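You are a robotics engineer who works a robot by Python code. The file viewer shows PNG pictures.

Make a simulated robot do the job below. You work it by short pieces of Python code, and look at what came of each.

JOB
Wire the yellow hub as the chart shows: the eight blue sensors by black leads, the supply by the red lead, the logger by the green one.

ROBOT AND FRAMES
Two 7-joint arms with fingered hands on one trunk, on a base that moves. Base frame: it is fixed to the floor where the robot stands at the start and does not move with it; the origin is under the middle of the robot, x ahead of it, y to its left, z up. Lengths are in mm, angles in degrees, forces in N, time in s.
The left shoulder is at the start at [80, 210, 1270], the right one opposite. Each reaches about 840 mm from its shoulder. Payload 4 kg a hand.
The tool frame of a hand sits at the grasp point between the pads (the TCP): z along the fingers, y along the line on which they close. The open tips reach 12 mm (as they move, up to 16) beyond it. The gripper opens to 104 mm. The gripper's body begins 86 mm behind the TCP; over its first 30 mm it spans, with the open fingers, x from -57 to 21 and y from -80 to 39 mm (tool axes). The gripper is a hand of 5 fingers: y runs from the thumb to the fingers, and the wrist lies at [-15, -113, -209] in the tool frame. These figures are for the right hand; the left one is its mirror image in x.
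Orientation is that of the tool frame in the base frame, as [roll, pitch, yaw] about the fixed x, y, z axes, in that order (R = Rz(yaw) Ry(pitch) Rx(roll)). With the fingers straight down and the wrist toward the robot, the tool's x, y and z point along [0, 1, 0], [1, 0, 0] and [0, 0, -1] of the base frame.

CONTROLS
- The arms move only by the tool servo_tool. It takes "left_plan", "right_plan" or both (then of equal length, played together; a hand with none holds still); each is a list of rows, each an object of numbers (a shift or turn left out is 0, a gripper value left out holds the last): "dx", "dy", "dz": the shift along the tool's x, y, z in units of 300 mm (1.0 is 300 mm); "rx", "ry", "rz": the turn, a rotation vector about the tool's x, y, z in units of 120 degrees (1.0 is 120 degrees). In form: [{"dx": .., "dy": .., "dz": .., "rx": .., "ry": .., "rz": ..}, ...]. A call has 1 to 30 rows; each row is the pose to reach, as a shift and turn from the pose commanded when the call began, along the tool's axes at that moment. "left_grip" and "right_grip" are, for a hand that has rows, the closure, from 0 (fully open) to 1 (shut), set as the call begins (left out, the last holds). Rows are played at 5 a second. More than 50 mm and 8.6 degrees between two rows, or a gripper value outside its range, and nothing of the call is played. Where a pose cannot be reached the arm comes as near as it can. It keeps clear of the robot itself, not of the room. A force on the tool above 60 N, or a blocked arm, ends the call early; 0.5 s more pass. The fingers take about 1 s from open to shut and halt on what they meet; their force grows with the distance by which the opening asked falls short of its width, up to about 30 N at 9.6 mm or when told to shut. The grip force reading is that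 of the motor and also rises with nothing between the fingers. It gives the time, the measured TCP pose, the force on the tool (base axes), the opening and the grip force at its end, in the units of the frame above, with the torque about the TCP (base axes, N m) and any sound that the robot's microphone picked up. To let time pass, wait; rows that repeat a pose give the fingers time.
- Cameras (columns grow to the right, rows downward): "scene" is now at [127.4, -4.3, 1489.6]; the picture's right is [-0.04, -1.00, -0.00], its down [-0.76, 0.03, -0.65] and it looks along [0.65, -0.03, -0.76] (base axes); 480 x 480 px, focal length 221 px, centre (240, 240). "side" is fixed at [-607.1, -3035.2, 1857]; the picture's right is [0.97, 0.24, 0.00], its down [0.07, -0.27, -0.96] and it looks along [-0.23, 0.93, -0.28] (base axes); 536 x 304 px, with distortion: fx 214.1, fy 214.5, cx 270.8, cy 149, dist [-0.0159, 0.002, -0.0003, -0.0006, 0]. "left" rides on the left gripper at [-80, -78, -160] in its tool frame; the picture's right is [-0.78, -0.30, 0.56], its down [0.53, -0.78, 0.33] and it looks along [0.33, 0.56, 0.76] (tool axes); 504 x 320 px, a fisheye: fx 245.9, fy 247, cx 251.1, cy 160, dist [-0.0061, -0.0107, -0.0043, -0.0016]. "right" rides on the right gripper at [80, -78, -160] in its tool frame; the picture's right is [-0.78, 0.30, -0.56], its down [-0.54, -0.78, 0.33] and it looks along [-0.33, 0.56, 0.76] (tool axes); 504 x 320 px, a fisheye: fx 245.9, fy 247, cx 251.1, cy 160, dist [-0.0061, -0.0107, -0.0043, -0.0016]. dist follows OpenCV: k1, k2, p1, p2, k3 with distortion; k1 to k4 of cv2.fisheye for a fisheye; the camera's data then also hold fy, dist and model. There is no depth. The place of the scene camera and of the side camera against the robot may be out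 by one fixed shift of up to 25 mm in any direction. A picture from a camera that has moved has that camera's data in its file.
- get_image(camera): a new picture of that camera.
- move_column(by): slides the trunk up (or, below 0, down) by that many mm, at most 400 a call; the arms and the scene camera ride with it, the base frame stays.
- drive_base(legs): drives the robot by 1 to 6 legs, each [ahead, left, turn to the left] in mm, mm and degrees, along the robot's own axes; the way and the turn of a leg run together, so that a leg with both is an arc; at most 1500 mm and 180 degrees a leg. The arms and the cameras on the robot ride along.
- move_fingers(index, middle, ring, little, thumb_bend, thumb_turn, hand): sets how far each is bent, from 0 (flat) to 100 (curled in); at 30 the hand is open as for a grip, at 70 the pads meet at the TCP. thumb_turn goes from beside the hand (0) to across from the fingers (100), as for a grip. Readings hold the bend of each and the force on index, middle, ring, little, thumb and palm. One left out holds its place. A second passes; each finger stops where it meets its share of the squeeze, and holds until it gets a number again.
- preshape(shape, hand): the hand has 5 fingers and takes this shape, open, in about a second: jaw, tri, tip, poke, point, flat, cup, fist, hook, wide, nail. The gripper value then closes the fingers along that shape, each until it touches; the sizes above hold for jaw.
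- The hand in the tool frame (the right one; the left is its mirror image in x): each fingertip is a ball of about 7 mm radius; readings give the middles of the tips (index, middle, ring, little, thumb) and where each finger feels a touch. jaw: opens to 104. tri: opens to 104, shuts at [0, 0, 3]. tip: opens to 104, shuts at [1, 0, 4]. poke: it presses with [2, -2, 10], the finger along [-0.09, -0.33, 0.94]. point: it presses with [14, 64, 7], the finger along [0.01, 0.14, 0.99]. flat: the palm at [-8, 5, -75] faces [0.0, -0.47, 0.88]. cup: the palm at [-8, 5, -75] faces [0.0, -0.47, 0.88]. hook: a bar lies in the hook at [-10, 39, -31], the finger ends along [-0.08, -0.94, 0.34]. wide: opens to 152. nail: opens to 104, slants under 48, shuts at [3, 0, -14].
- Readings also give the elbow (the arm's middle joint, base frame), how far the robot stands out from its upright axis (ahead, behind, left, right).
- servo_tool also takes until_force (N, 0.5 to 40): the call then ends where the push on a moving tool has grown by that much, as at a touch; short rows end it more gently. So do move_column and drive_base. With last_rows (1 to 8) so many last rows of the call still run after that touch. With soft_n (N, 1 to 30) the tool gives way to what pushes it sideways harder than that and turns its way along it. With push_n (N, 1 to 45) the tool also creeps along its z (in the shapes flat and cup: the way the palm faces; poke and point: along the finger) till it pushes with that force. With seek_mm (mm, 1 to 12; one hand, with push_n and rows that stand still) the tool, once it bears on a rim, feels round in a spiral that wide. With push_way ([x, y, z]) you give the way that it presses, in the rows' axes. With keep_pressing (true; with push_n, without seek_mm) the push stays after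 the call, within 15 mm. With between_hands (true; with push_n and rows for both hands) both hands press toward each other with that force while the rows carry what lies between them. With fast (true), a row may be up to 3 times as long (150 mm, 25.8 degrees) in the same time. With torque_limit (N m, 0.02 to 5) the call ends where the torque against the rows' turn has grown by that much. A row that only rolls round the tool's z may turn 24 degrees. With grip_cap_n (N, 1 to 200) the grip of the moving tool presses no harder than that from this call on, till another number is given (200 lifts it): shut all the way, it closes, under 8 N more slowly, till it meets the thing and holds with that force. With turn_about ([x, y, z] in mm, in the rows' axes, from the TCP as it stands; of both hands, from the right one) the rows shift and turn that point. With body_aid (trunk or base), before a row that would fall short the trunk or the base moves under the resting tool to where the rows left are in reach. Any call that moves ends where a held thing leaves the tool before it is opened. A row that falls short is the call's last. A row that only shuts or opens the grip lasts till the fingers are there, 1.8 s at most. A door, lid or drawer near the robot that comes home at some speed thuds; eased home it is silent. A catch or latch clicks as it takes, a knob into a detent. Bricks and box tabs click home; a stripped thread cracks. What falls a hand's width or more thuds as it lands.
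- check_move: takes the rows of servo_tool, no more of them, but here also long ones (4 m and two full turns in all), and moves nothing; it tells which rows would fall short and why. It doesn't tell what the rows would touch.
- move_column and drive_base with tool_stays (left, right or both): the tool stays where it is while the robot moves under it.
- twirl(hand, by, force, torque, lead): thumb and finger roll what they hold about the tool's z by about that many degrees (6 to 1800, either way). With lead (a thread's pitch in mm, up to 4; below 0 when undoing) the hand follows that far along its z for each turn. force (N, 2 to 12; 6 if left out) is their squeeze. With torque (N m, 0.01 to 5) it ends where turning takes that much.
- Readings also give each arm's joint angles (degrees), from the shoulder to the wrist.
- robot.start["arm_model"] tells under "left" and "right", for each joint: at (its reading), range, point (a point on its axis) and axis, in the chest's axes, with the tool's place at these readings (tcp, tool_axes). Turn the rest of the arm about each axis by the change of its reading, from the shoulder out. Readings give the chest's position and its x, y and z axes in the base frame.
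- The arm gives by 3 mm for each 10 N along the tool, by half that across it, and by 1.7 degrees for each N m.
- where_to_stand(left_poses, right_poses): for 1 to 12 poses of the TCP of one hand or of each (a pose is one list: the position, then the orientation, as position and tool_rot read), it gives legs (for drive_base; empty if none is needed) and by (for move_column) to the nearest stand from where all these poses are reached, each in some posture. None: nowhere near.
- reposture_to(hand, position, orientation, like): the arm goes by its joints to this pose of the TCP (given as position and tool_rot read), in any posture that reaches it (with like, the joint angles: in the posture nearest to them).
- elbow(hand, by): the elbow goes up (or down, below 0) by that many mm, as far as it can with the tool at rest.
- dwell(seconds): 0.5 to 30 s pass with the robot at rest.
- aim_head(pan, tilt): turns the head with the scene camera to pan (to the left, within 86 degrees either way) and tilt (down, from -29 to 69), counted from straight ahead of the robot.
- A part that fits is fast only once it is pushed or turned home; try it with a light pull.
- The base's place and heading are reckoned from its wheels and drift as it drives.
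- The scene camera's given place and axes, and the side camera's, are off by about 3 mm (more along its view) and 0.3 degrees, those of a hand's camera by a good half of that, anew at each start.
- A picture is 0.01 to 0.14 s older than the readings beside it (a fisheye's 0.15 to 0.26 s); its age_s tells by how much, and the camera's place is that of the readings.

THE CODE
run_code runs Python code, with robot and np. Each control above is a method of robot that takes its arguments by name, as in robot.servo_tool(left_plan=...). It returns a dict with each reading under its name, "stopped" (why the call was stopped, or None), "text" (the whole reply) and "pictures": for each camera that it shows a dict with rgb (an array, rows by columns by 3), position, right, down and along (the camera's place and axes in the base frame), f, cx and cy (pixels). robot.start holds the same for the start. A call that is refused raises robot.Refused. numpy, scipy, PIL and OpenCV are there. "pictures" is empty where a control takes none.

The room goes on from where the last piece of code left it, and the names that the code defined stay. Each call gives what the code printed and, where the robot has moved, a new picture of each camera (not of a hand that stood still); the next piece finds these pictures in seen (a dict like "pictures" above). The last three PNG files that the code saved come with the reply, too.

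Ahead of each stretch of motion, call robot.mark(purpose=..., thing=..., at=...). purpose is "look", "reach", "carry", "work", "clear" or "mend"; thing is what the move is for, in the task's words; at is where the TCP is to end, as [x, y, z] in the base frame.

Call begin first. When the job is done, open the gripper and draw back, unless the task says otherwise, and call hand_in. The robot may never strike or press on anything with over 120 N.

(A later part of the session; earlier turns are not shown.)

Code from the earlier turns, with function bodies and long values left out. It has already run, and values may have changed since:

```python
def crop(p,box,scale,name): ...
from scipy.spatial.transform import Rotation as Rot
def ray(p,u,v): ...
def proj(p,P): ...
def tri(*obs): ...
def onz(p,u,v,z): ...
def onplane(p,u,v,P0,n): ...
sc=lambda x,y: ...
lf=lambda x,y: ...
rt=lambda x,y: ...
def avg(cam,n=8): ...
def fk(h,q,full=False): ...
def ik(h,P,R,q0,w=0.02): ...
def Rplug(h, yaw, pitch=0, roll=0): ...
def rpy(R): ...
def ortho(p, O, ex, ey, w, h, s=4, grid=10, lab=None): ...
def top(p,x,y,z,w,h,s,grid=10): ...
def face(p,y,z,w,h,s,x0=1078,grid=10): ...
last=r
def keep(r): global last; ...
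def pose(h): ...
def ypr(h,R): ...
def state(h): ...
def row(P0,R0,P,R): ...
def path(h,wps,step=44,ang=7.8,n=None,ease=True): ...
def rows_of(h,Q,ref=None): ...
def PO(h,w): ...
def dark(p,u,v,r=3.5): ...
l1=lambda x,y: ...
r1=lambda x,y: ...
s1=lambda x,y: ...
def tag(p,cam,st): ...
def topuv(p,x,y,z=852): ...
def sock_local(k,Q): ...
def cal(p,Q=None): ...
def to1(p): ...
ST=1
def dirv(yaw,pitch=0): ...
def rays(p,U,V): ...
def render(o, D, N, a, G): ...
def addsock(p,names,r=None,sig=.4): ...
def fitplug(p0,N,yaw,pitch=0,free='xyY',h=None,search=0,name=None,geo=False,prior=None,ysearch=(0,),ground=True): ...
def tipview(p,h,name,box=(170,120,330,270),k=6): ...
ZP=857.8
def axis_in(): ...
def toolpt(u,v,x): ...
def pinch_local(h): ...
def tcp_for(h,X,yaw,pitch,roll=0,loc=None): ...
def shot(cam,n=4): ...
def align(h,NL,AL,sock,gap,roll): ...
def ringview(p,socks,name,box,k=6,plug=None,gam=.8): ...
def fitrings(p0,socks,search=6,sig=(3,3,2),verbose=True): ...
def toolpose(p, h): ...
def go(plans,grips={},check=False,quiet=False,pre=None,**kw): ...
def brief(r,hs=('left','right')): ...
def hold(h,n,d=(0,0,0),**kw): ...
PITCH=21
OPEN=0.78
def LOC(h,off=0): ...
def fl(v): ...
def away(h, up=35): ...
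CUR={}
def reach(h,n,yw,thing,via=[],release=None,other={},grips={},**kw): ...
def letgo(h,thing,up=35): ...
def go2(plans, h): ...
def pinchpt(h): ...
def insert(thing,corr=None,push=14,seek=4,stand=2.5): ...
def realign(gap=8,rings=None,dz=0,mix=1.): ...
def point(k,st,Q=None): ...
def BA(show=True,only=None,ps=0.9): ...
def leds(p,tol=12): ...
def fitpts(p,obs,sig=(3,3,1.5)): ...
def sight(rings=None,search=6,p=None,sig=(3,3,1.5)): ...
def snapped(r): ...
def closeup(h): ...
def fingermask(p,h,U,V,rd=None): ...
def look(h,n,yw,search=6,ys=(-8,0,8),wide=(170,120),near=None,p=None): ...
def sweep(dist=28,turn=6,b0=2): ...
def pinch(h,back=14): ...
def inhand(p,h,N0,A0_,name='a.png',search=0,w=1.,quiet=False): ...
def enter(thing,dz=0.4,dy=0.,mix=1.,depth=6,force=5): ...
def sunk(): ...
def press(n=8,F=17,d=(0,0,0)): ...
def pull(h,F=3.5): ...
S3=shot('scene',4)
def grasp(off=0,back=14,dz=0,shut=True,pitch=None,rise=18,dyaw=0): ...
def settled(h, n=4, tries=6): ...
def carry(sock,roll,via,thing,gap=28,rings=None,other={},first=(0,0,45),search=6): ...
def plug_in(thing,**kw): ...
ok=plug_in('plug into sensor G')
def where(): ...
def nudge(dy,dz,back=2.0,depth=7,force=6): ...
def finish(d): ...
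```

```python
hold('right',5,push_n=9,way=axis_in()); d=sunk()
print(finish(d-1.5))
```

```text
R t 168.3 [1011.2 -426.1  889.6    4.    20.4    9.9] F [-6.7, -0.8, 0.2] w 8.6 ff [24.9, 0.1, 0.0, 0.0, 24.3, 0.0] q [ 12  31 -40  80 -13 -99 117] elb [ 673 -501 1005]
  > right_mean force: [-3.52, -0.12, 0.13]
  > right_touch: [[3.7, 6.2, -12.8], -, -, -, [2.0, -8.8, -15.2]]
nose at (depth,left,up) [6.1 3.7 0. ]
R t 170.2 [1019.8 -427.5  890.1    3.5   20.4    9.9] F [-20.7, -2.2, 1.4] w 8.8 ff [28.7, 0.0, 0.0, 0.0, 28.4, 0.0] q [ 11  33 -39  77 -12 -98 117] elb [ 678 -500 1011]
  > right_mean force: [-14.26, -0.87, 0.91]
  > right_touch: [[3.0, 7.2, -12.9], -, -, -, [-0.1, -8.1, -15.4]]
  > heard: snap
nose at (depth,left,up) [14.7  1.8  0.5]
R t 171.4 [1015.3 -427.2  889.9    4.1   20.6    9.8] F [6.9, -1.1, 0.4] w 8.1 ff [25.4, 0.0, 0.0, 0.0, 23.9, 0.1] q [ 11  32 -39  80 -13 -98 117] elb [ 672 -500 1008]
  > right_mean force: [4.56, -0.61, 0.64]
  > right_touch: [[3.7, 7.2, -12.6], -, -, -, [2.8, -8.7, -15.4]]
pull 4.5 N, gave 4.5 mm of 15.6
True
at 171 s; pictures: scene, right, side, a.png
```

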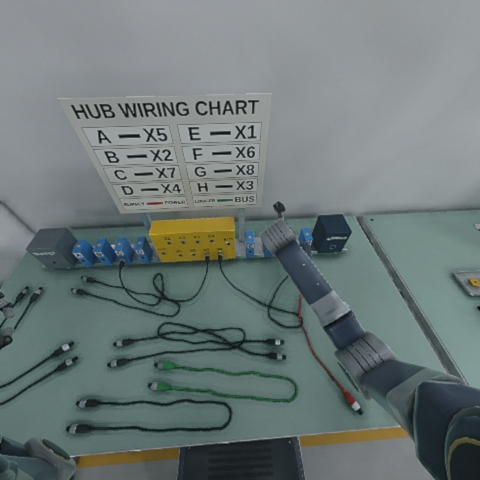

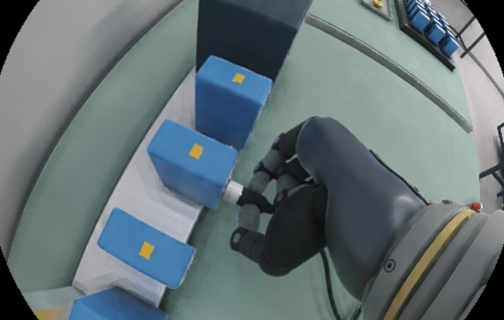

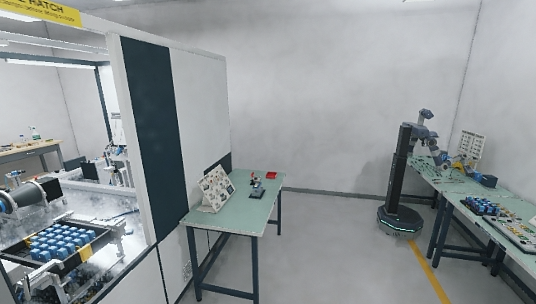

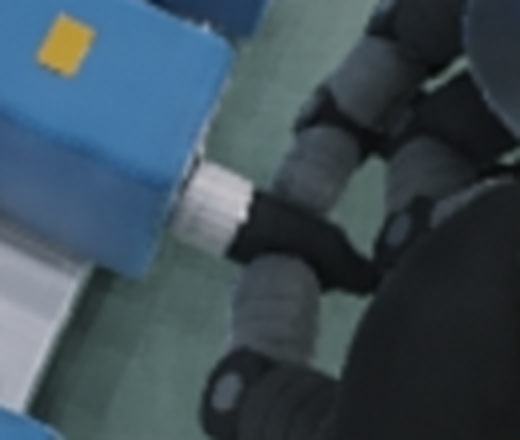

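```python
def reach(h,n,yw,thing,via=[],release=None,other={},grips={},near=None,up=45,**kw):
    n=np.r_[n[:2],ZP]; hov=tcp_for(h,n-20*dirv(yw)+(0,0,up),yw,PITCH,loc=LOC(h))
    plans={h:list(via)+[hov],**other}; g={h:OPEN,**grips}; pre=None
    if release:
        plans[release]=[away(release)]+plans.get(release,[]); g[release]=OPEN; pre=(release,[axis_in()*2.5]*2)
    if not go(plans,check=True): return False
    robot.mark(purpose='reach',thing=thing,at=fl(tcp_for(h,n-13*dirv(yw),yw,PITCH,loc=LOC(h))))
    r=go(plans,g,pre=pre,**kw)
    if not r['stopped']: look(h,n,yw,near=near)
def overview(name='b.png',x=830,y=-130,w=1250,hh=560,s=1.1):
    global S3
    S3=shot('scene',4); top(cal(S3),x,y,ZP,w,hh,s,50).save(name)
RPARK=lambda:(last['robot x, y, heading'][0]+265,last['robot x, y, heading'][1]-490,1060,80,10,0)
reach('left',(731,-360),-92,'plug of a black lead (for hub port X6)',via=[(770,-80,1010,-80,15,0)],release='right',other={'right':[(900,-560,1000,40,15,4),RPARK()]})
overview()
```

```text
14 rows: left hand would fall short: row 4, 5, 6, 7, 8, 9, 10, 11, 12, 13, 14 (row 4: the arm would meet the robot's body; short by 18.0 mm and 2.0 degrees; another posture of the arm reaches the last pose; with body_aid the robot looks for a place from which the rows are in reach)
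left fingertips at the last pose, as now bent (base frame): [[749.0, -342.0, 902.0], [728.0, -319.0, 929.0], [725.0, -300.0, 930.0], [725.0, -287.0, 933.0], [711.0, -340.0, 903.0]]
right fingertips at the last pose, as now bent (base frame): [[729.0, -739.0, 1076.0], [713.0, -756.0, 1118.0], [708.0, -773.0, 1122.0], [705.0, -785.0, 1125.0], [707.0, -735.0, 1078.0]]
at 171 s; pictures: scene, side, b.png
```

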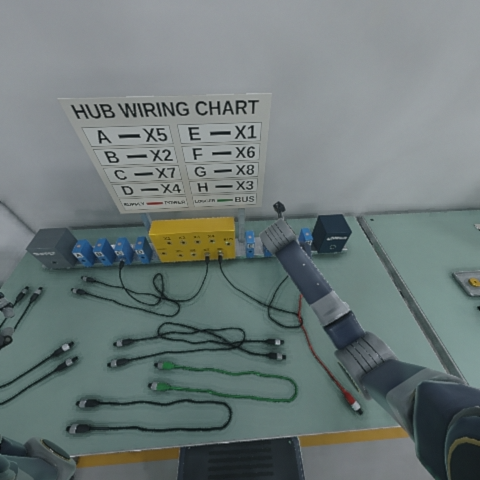

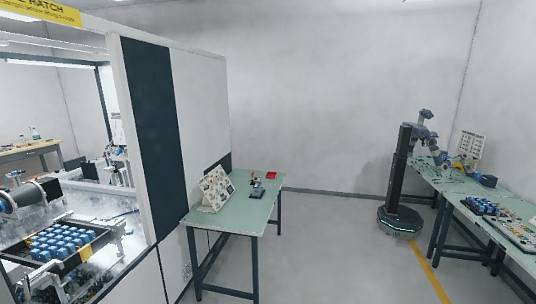

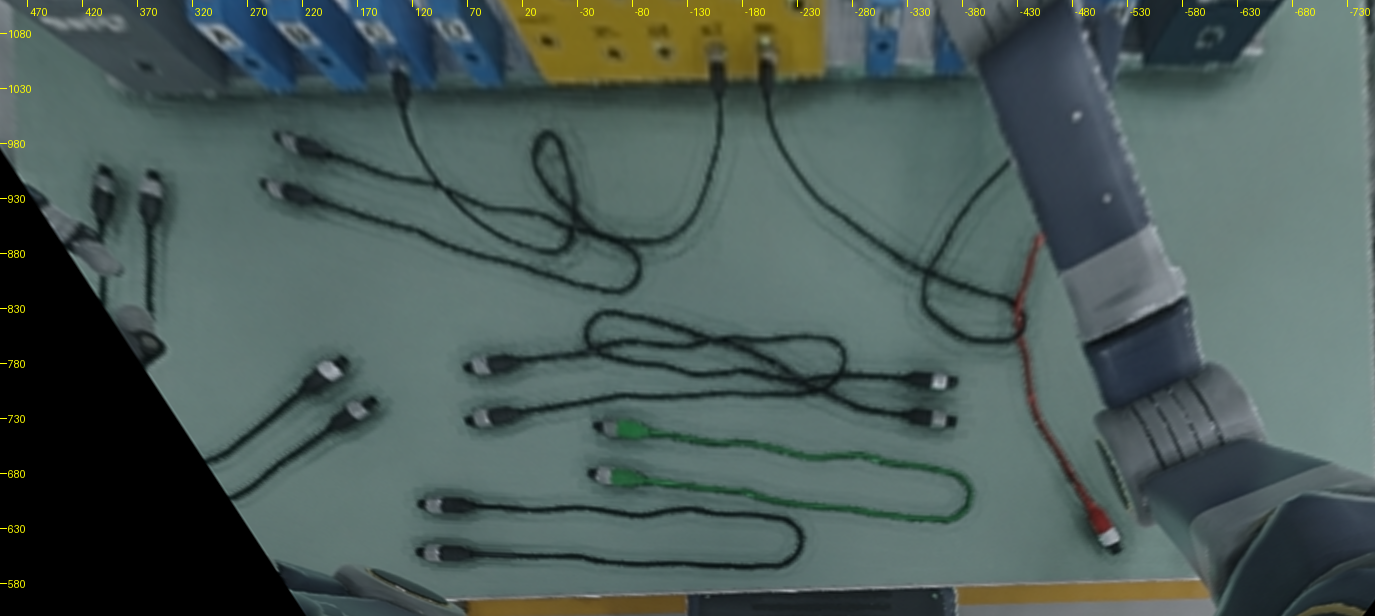

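```python
hov=tcp_for('left',np.array([731,-360,ZP])-20*dirv(-92)+(0,0,45),-92,PITCH,loc=LOC('left'))
for via in ([(860,-60,970,-70,18,0)],[(860,40,970,-60,18,0),(830,-220,930,-85,21,0)]):
    print(via,go({'left':via+[hov],'right':[away('right'),(900,-560,1000,40,15,4),RPARK()]},check=True))
```

```text
[(860, -60, 970, -70, 18, 0)] True
[(860, 40, 970, -60, 18, 0), (830, -220, 930, -85, 21, 0)] True
at 171 s; pictures: scene, side
```

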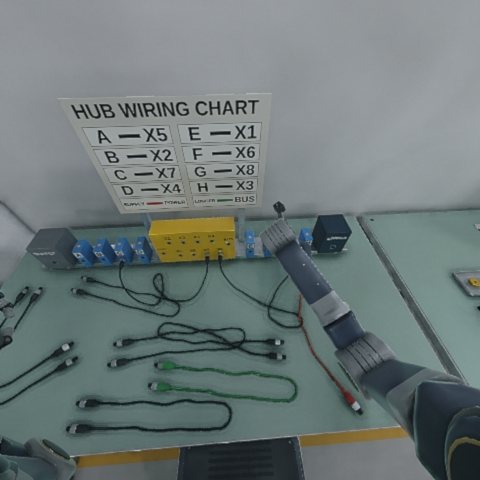

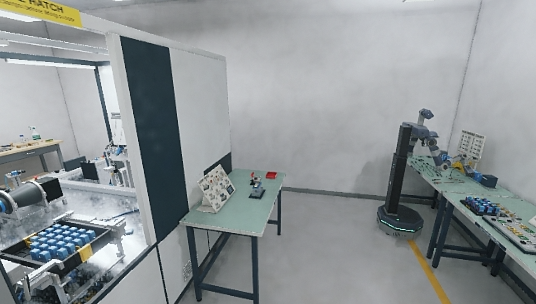

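```python
reach('left',(728,-358),-94,'plug of a black lead (for hub port X6)',via=[(850,-60,975,-70,18,0)],release='right',other={'right':[(900,-560,1000,40,15,4),RPARK()]},near=14)
overview()
```

```text
L t 175.9 [ 728.7 -343.7  887.6  -94.1   20.7   -0.2] F [0.0, -0.2, 0.6] w 23.6 ff [0.1, 0.0, 0.0, 0.1, 0.0, 0.0] q [ 25 -34 -65 114 -33 -55  36] elb [ 365  -95 1024]
R t 175.9 [ 719.2 -737.2 1061.9   79.5    9.9   -0.1] F [-1.2, 0.2, -0.6] w 24.0 ff [0.0, 0.1, 0.1, 0.1, 0.0, 0.0] q [  99   37  -26  110   61 -115  -21] elb [ 497 -626 1018]
plug (array([ 728.3, -360.1,  857.8]), -97.94197205389942, 0.0)
at 176 s; pictures: scene, right, left, side, a.png, b.png
```

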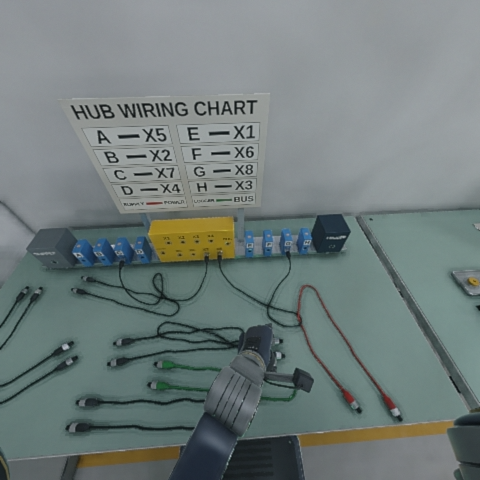

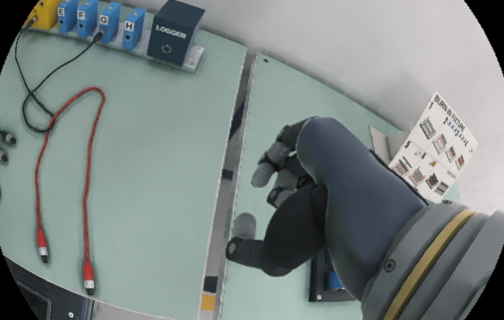

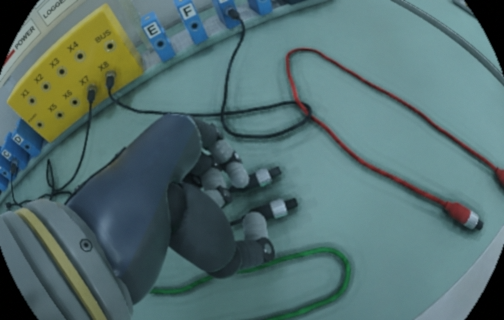

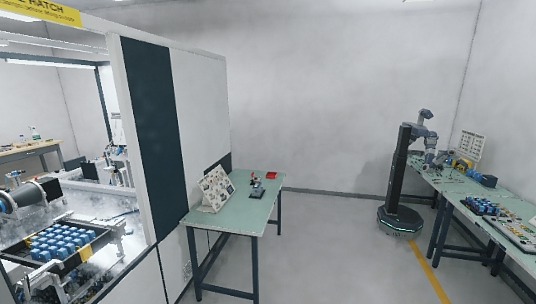

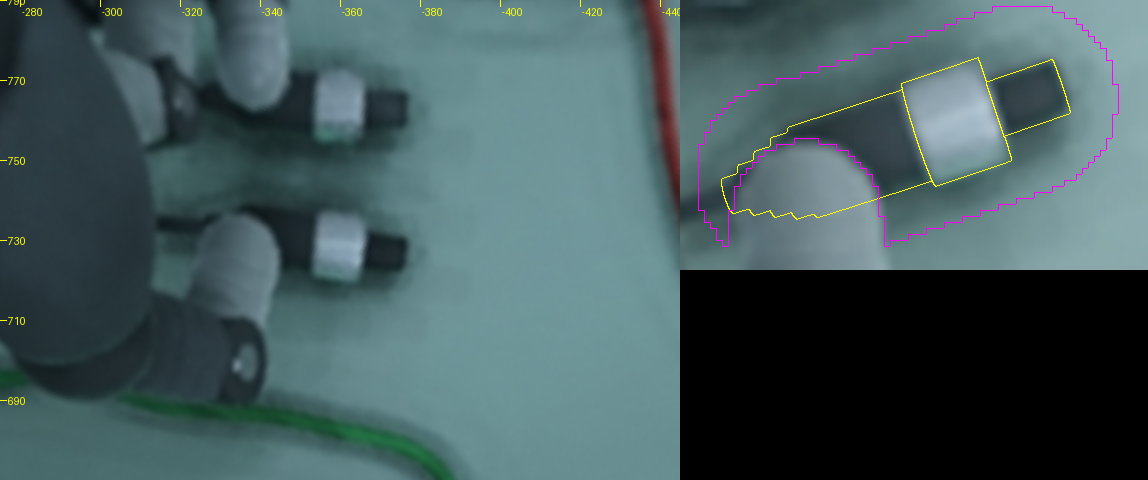

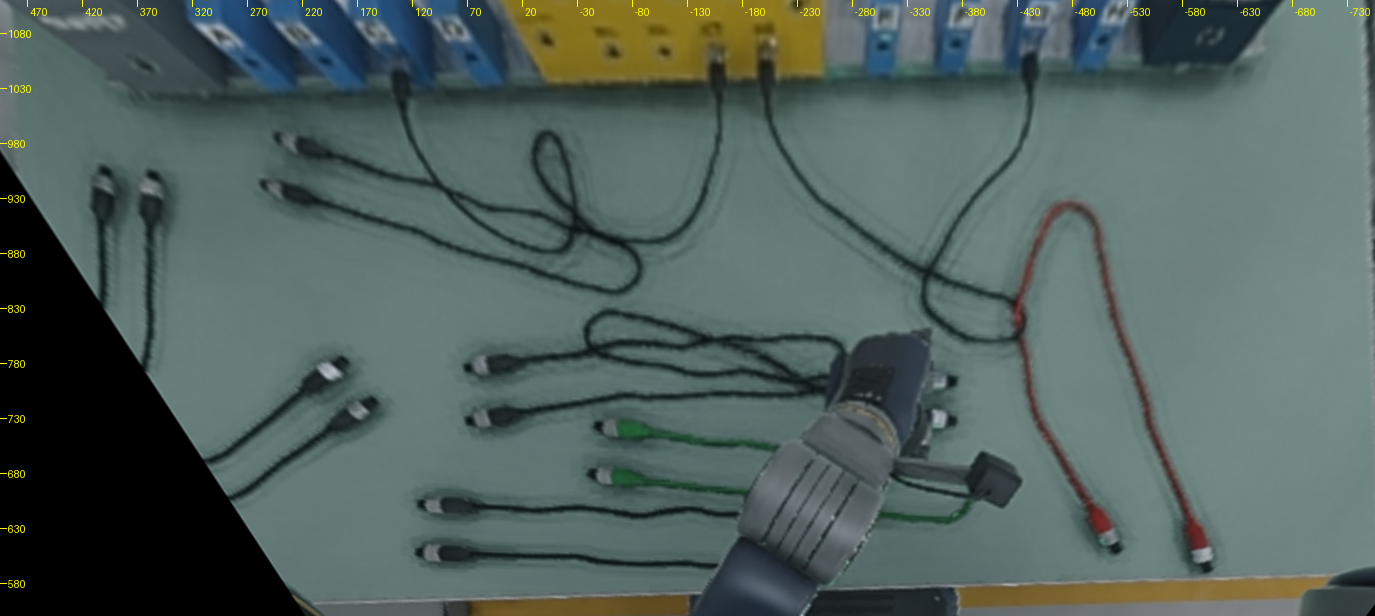

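```python
sweep(dist=12,turn=4,b0=12)
```

```text
L t 178.3 [ 712.2 -344.2  845.5 -102.    20.8    0.5] F [-0.5, 0.3, 0.8] w 24.3 ff [0.1, 0.1, 0.0, 0.0, 0.0, 0.0] q [ 11 -28 -54 109 -24 -49  34] elb [ 381  -55 1014]
plug (array([ 714.2, -355.3,  857.8]), -111.27923196863077, 0.0)
at 178 s; pictures: scene, left, side, a.png
```

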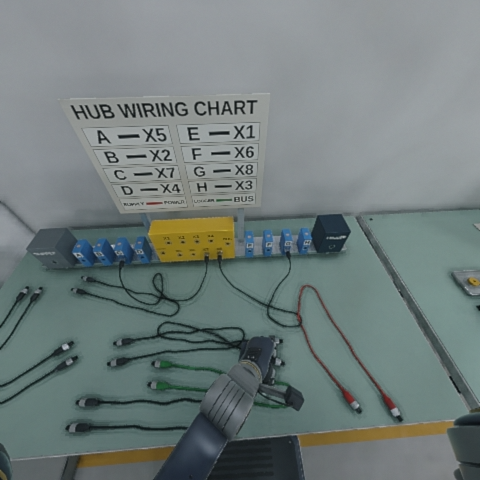

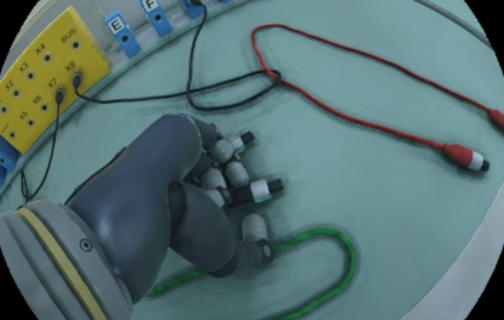

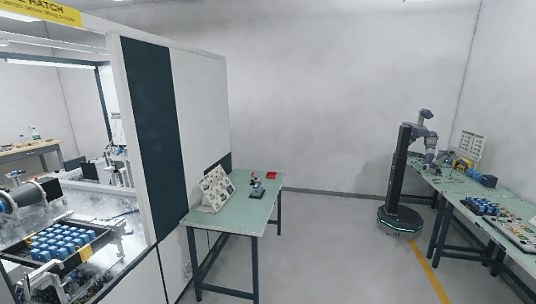

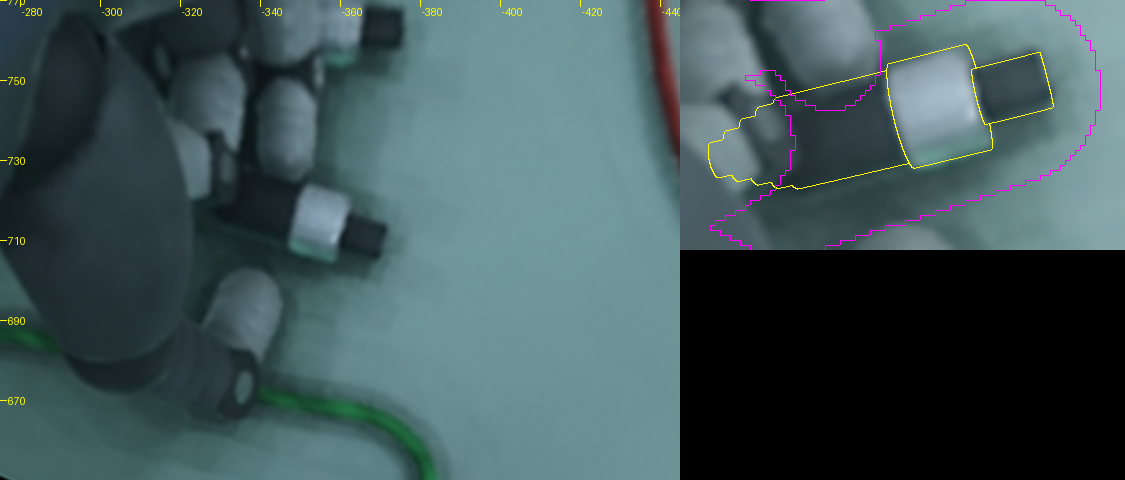

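```python
SKEW={'left':-4.,'right':2.7}
def natural():
    h=CUR['h']; s_=1 if h=='right' else -1; AL=CUR['AL']; le=np.arcsin(AL[2]); k=np.radians(SKEW[h])
    A=np.array([s_*np.cos(le)*np.cos(k),np.cos(le)*np.sin(k),np.sin(le)]); C=CUR['NL']-14*AL; C[1]=-.6
    CUR['NL'],CUR['AL']=C+14*A,A
def carry(sock,roll,via,thing,gap=15,rings=None,other={},first=(0,0,45),search=5):
    h=CUR['h']; natural()
    w=align(h,CUR['NL'],CUR['AL'],sock,gap,roll); CUR.update(sock=sock,roll=roll,rings=rings)
    W=([state(h)+np.r_[first,0,0,0]] if first is not None else [])+list(via)+[w+np.r_[-42*axis_in()+(0,0,10),0,0,0],w]
    plans={h:W,**other}
    if not go(plans,check=True): return False
    robot.mark(purpose='carry',thing=thing,at=fl(w[:3]+(gap+10)*axis_in()))
    r=go2(plans,h)
    if not r['stopped']: sight(rings,p=settled(h,6),search=search)
if grasp(rise=2,off=2.5,dyaw=4):
    carry('X6',-19,[(820,-220,935,-55,21,-8)],'plug of the black lead to hub port X6',rings=['X6','X2','X3','X1','X5'],first=(6,4,45))
```

```text
L t 179.0 [ 714.  -344.7  843.6 -107.2   21.2   -0.3] F [-1.3, 0.8, 5.7] w 23.7 ff [0.0, 0.7, 0.0, 0.0, 2.0, 0.0] q [  8 -24 -50 109 -15 -51  27] elb [ 395  -42 1004]
  > left_touch: [-, [10.7, 4.4, -23.8], -, -, [2.4, -22.5, -6.8]]
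L t 180.8 [ 715.8 -345.   843.3 -107.1   21.1    0.1] F [-0.1, -0.1, 2.2] w 9.6 ff [7.2, 0.0, 0.0, 0.0, 6.6, 0.1] q [  8 -25 -50 109 -15 -50  27] elb [ 395  -42 1004]
  > left_mean force: [-0.05, -0.46, 2.86]
  > left_touch: [[-1.5, 7.9, -12.7], -, -, -, [-2.4, -8.9, -14.3]]
in hand: nut [-15.9  -3.3  -9.8] skew -4.4
L t 186.4 [ 985.5 -122.4  885.8    5.6   19.5  -18.9] F [-0.9, 0.7, -0.3] w 7.1 ff [15.2, 0.0, 0.0, 0.0, 15.1, 0.1] q [  10   33  -46   81   -2 -104  135] elb [ 680   -1 1012]
  > left_touch: [[-3.2, 6.2, -13.9], -, -, -, [-3.0, -9.3, -14.8]]
camera shift [-0.8  1.1 -0.9] {'X6': 0.57, 'X2': 0.74, 'X3': 0.6, 'X1': 0.76, 'X5': 0.46}
nut [ 997.9 -121.3  899.6] yaw -0.5 pitch -1.8 | tool nut [-15.8  -3.5  -9.6] tip [-30.7  -4.9  -3.2] lean 23.1 skew -5.6
tip - socket (along,left,up) [-13.5  -0.4  -4.5]
at 186 s; pictures: scene, left, side, c.png, a.png
```

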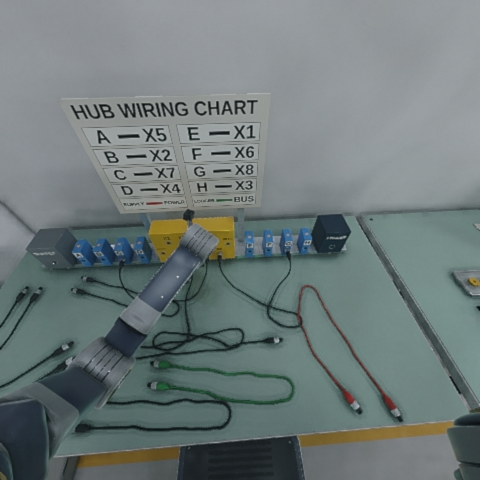

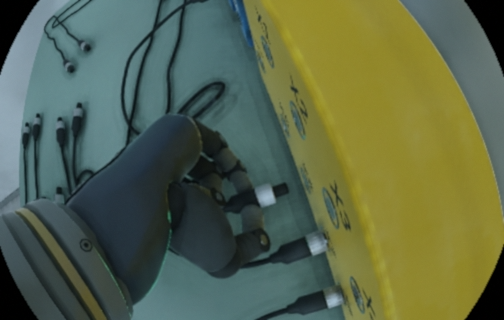

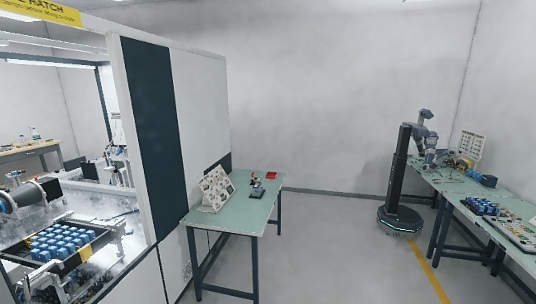

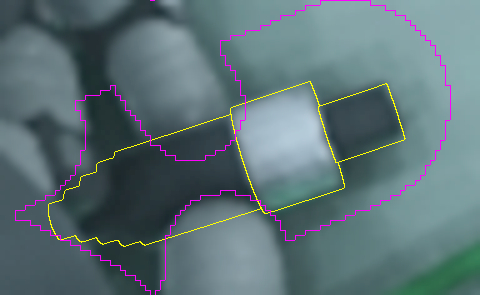

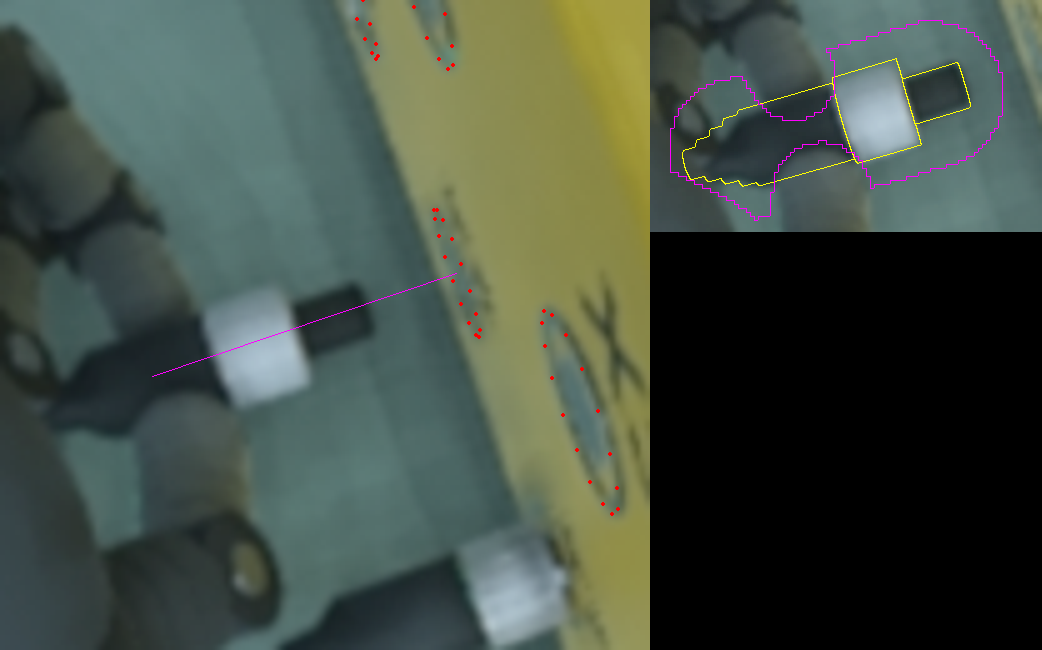

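```python
def lineup(thing,dz=0.3,dy=0.,gap=3.5):
    h,sock,q=CUR['h'],CUR['sock'],CUR['pic']; ax=axis_in(); ey=np.cross([0,0,1],ax)
    AL=CUR['AL2']; tip=CUR['NL2']+16.2*AL
    w=align(h,CUR['NL2'],AL,sock,0,CUR['roll']); Pc,Rc=toolpose(q,h); P0,R0=pose(h)
    R1=Rplug(h,*w[3:])@Rc.T@R0; P1=P0+w[:3]-Pc+ey*dy+(0,0,dz); L=-CUR['err'][0]
    CUR['tipL']=tip; CUR['home']=P1+R1@tip
    robot.mark(purpose='work',thing=thing,at=fl(P1+10*ax))
    rv=Rot.from_matrix(R1@R0.T).as_rotvec(); n=max(2,int(np.ceil(np.degrees(np.linalg.norm(rv))/4)),int(np.ceil((L-gap)/8))); rows=[]
    for i in range(1,n+1):
        f=min(1,i/(n-.5)); s=L+(gap-L)*i/n
        rows.append(row(P0,R0,P0+(P1-L*ax-P0)*f+(L-s)*ax,Rot.from_rotvec(rv*f).as_matrix()@R0))
    r=keep(robot.servo_tool(**{h+'_plan':rows})); brief(r,[h])
def plug_in(thing,**kw):
    h=CUR['h']; lineup(thing,**kw)
    hold(h,7,push_n=9,way=axis_in()); d=sunk()
    return finish(d-1.5)
print(plug_in('plug into hub port X6',dz=0))
```

```text
L t 187.2 [ 996.9 -124.9  890.7    6.9   21.3  -19.1] F [0.6, 0.4, -0.7] w 7.1 ff [15.1, 0.0, 0.0, 0.1, 15.0, 0.1] q [   9   35  -45   80   -2 -104  138] elb [ 685   -2 1014]
  > left_touch: [[-3.4, 5.7, -13.5], -, -, -, [-3.6, -9.0, -15.0]]
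L t 188.8 [1006.8 -124.7  889.9    6.9   21.4  -19. ] F [-5.1, -0.5, 0.2] w 7.0 ff [27.2, 0.0, 0.1, 0.0, 27.4, 0.1] q [   8   36  -44   77   -2 -102  137] elb [ 693   -4 1022]
  > left_mean force: [-2.85, -0.25, -0.08]
  > left_touch: [[-3.2, 6.3, -13.6], -, -, -, [-3.3, -8.4, -14.2]]
nose at (depth,left,up) [ 7.2 -2.3  0.5]
L t 190.6 [1013.6 -123.3  889.9    7.2   21.   -19.1] F [-20.5, -0.1, 1.8] w 7.0 ff [30.6, 0.0, 0.1, 0.0, 31.8, 0.0] q [   7   38  -43   74   -1 -101  137] elb [ 704   -4 1024]
  > left_mean force: [-14.5, -0.21, 0.46]
  > left_touch: [[-3.4, 7.0, -14.4], -, -, -, [-1.1, -8.7, -14.9]]
  > heard: snap
nose at (depth,left,up) [14.1 -1.   0.3]
L t 191.8 [1011.3 -124.3  891.1    6.7   21.4  -19.2] F [5.6, -0.3, 0.1] w 6.2 ff [26.5, 0.1, 0.0, 0.0, 27.5, 0.0] q [   8   36  -43   77   -2 -102  137] elb [ 696   -4 1021]
  > left_mean force: [5.33, 0.2, -0.17]
  > left_touch: [[-2.9, 6.1, -14.1], -, -, -, [-3.0, -7.6, -13.7]]
pull 5.3 N, gave 2.4 mm of 15.5
True
at 192 s; pictures: scene, left, side, a.png
```

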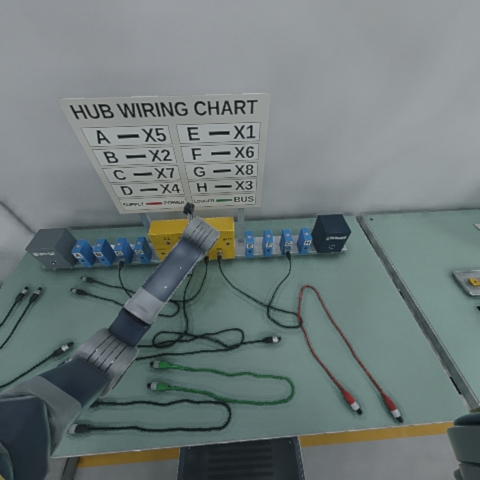

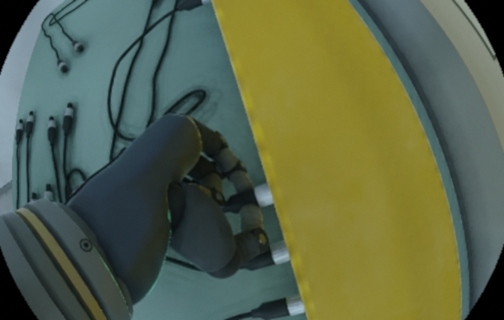

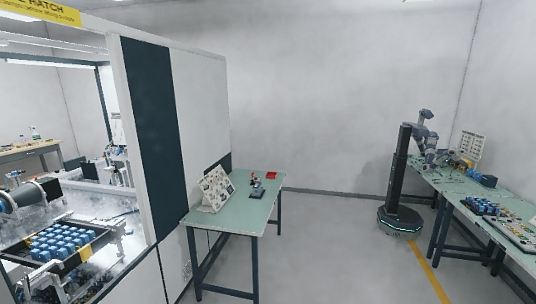

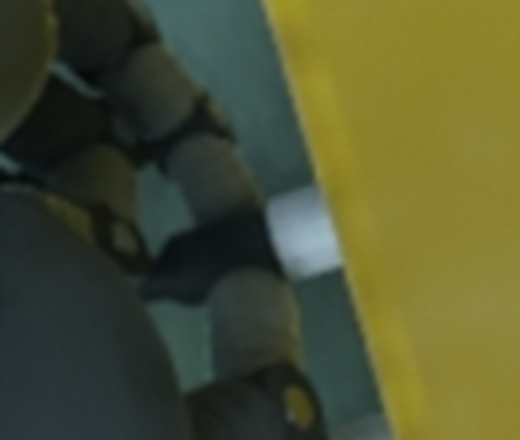

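```python
overview(); f=fitplug(S3,(768,-352,ZP),-85,search=6); print(f)
reach('left',f[0],f[1],'other plug of the black lead (for sensor F)',via=[(870,-220,955,-45,21,-8)],release='left')
overview()
```

```text
(array([ 771.5, -353.6,  857.8]), -84.21654298258979, 0.0)
L t 196.7 [ 768.  -337.3  886.3  -84.1   20.8   -0.1] F [0.4, 0.2, 0.9] w 23.2 ff [0.0, 0.1, 0.0, 0.0, 0.1, 0.0] q [  29   18 -105  110  -18  -83   92] elb [604  25 988]
plug (array([ 770.3, -355.1,  857.8]), -83.95997937567125, 0.0)
at 197 s; pictures: scene, left, side, a.png, b.png
```

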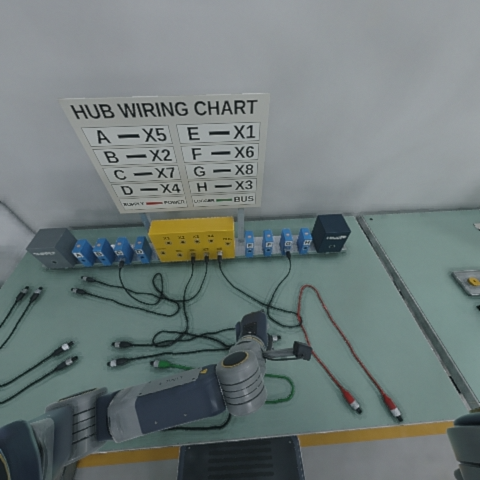

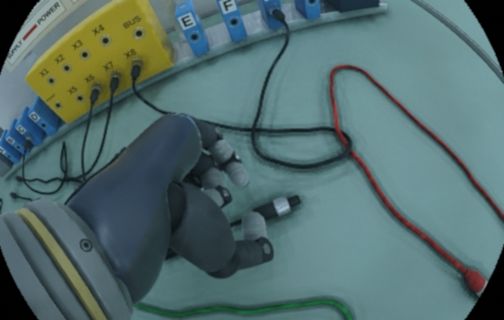

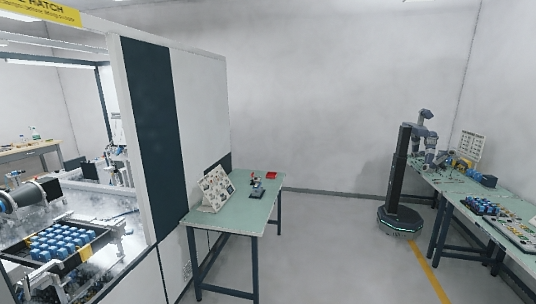

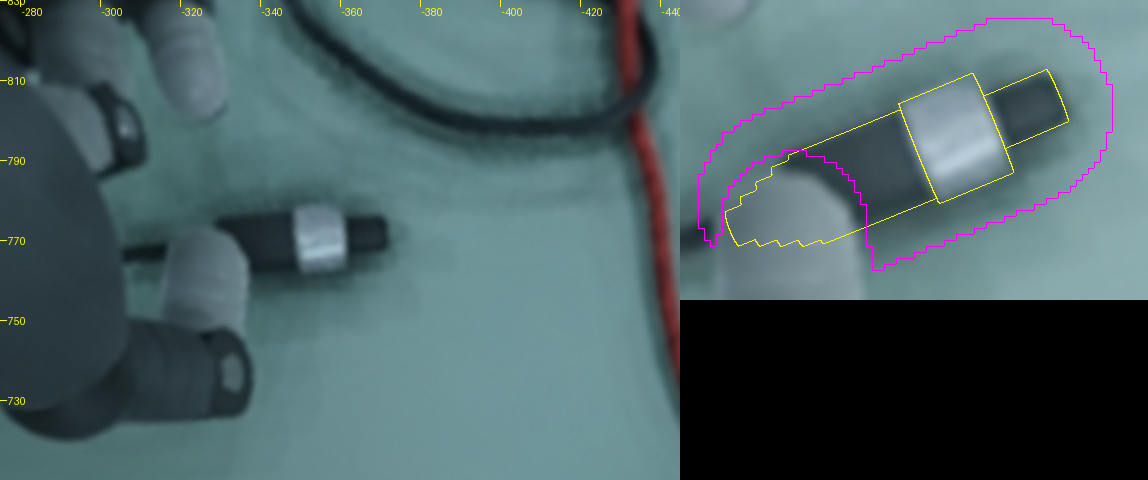

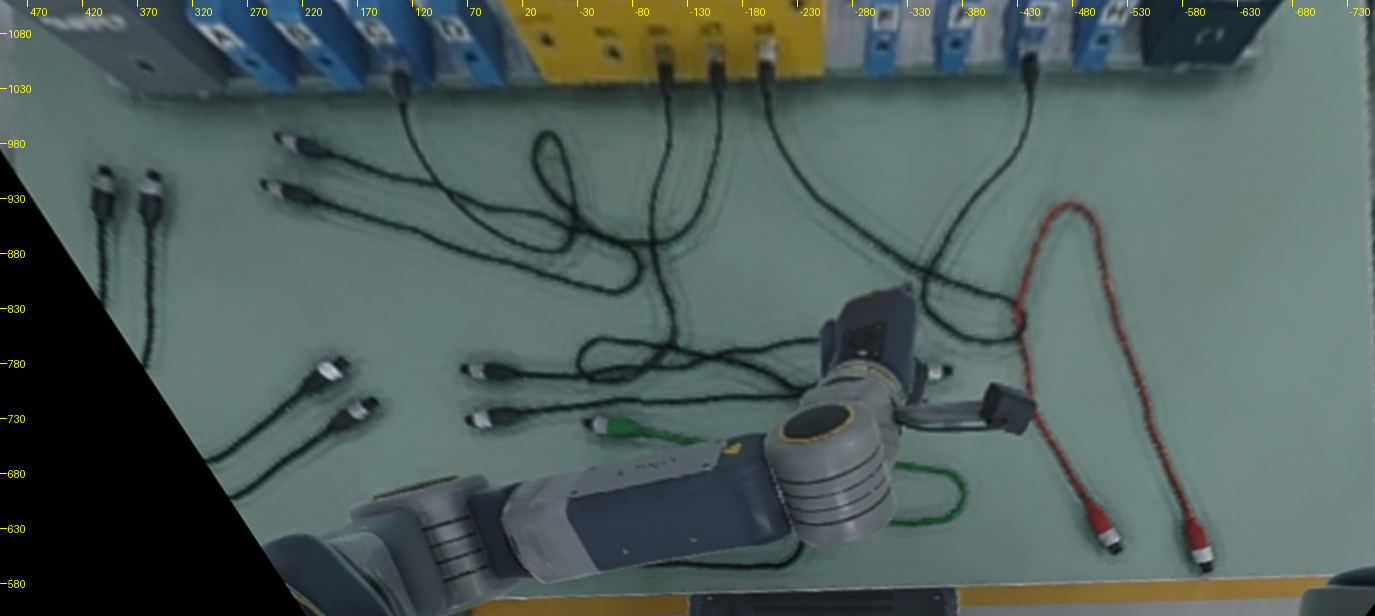

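```python
def canreach(h,sock,roll,via=[]):
    s_=1 if h=='right' else -1; k=np.radians(SKEW[h]); le=np.radians(PITCH)
    A=np.array([s_*np.cos(le)*np.cos(k),np.cos(le)*np.sin(k),np.sin(le)])
    w=align(h,LOC(h)+14*A,A,sock,-22,roll); w0=align(h,LOC(h)+14*A,A,sock,50,roll)
    return go({h:list(via)+[w0,w]},check=True)
via=[(850,-335,930,-50,21,-12)]
ok=[ro for ro in(-22,-30) if canreach('left','F',ro,via)]; print(ok)
if ok and grasp():
    carry('F',ok[0],via,'plug of the black lead to sensor F',first=(3,0,45))
```

```text
[-22, -30]
L t 198.0 [ 769.3 -343.6  843.2  -84.1   20.7   -0.2] F [0.5, 0.7, 0.8] w 23.2 ff [0.1, 0.1, 0.0, 0.1, 0.6, 0.0] q [  31   18 -110  102  -20  -76   97] elb [607  31 988]
  > left_touch: [-, -, -, -, [1.8, -21.6, -8.4]]
L t 200.8 [ 769.4 -344.1  843.4  -84.    20.9   -0.1] F [-0.2, -0.4, 2.8] w 10.6 ff [6.0, 0.0, 0.0, 0.0, 6.7, 0.0] q [  31   18 -110  102  -20  -76   97] elb [608  27 987]
  > left_mean force: [-0.08, 0.14, 3.48]
  > left_touch: [[-3.4, 8.7, -13.1], -, -, -, [-1.9, -8.2, -13.0]]
in hand: nut [-16.1  -2.4  -9.7] skew -0.9
L t 208.4 [ 990.2 -373.4  887.8    5.1   19.6  -22.1] F [0.4, 0.1, -0.2] w 6.3 ff [25.7, 0.1, 0.1, 0.0, 25.7, 0.0] q [-35  56 -31  39   3 -96 157] elb [ 736 -166 1088]
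  > left_touch: [[-3.1, 5.8, -13.0], -, -, -, [-3.1, -8.3, -12.5]]
camera shift [-0.8  1.8 -1.5] ['lE', 'lF', 'lG'] rms px 0.43
nut [1001.9 -368.5  902.5] yaw -1.1 pitch -2.2 | tool nut [-15.3  -3.3  -9.8] tip [-30.   -4.7  -3.1] lean 24.1 skew -5.4
tip - socket (along,left,up) [-15.9  -1.8  -1.4]
at 209 s; pictures: scene, left, side, c.png, a.png
```

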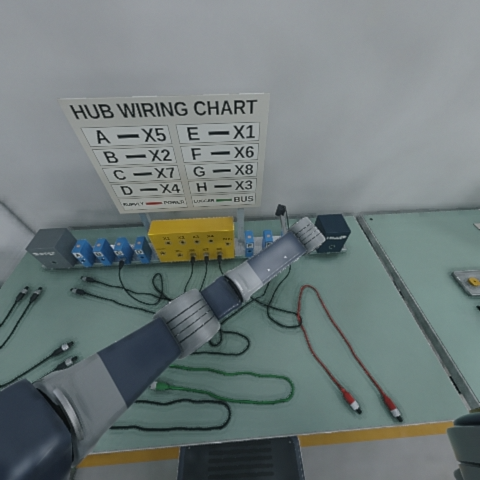

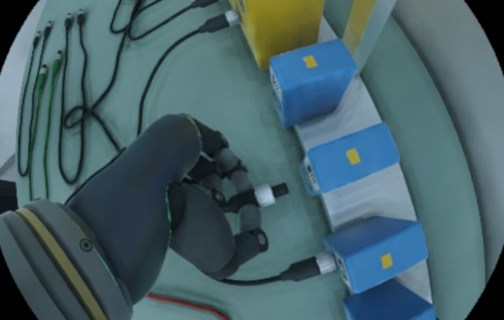

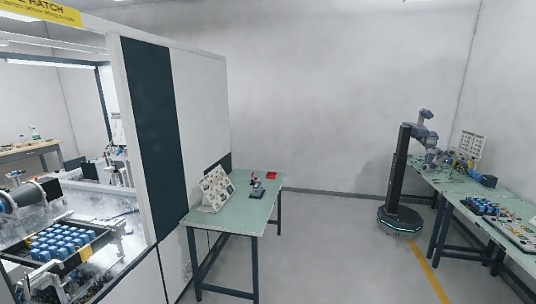

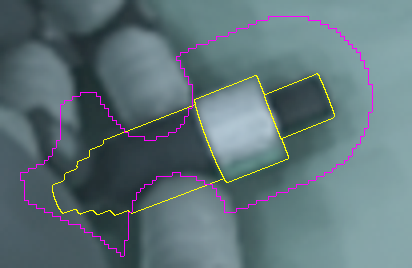

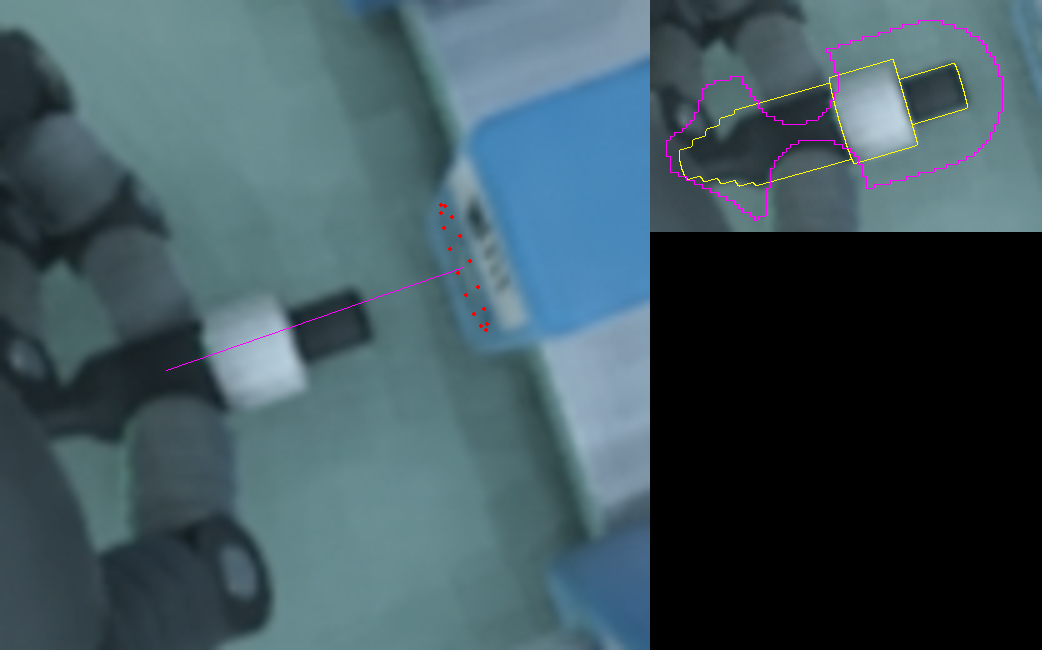

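```python
print(plug_in('plug into sensor F',dz=-0.2)); overview()
```

```text
L t 209.6 [1003.6 -371.3  889.2    7.    22.   -21.6] F [0.6, 0.8, 0.6] w 6.3 ff [25.8, 0.0, 0.0, 0.0, 26.1, 0.1] q [-36  58 -31  34   2 -94 160] elb [ 737 -175 1097]
  > left_touch: [[-2.8, 6.1, -13.7], -, -, -, [-3.2, -7.7, -13.4]]
L t 211.4 [1010.9 -372.1  889.8    6.9   22.   -21.6] F [-7.7, 0.3, 0.1] w 6.3 ff [27.2, 0.0, 0.1, 0.0, 27.9, 0.1] q [-36  60 -30  31   2 -92 159] elb [ 744 -176 1103]
  > left_mean force: [-4.53, -0.62, 0.15]
  > left_touch: [[-2.9, 6.3, -12.6], -, -, -, [-1.6, -8.7, -13.2]]
nose at (depth,left,up) [4.1 0.1 1.9]
L t 213.4 [1016.1 -371.3  888.7    7.2   21.8  -21.6] F [-22.4, 2.3, 0.3] w 6.9 ff [30.1, 0.1, 0.1, 0.0, 28.4, 0.1] q [-37  62 -30  27   2 -90 159] elb [ 742 -185 1112]
  > left_mean force: [-18.61, 0.76, 0.63]
  > left_touch: [[-3.0, 6.8, -13.0], -, -, -, [-0.3, -6.8, -13.6]]
nose at (depth,left,up) [9.4 0.9 0.7]
L t 214.7 [1019.5 -370.6  888.7    7.4   21.7  -21.6] F [-26.5, 1.0, 0.1] w 7.0 ff [29.6, 0.1, 0.0, 0.0, 30.2, 0.0] q [-37  62 -30  26   2 -90 158] elb [ 746 -184 1116]
  > left_mean force: [-24.94, 0.84, 0.88]
  > left_touch: [[-3.1, 6.9, -13.3], -, -, -, [2.4, -6.8, -14.1]]
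nose at (depth,left,up) [12.8  1.6  0.6]
False
at 215 s; pictures: scene, right, left, side, a.png, b.png
```

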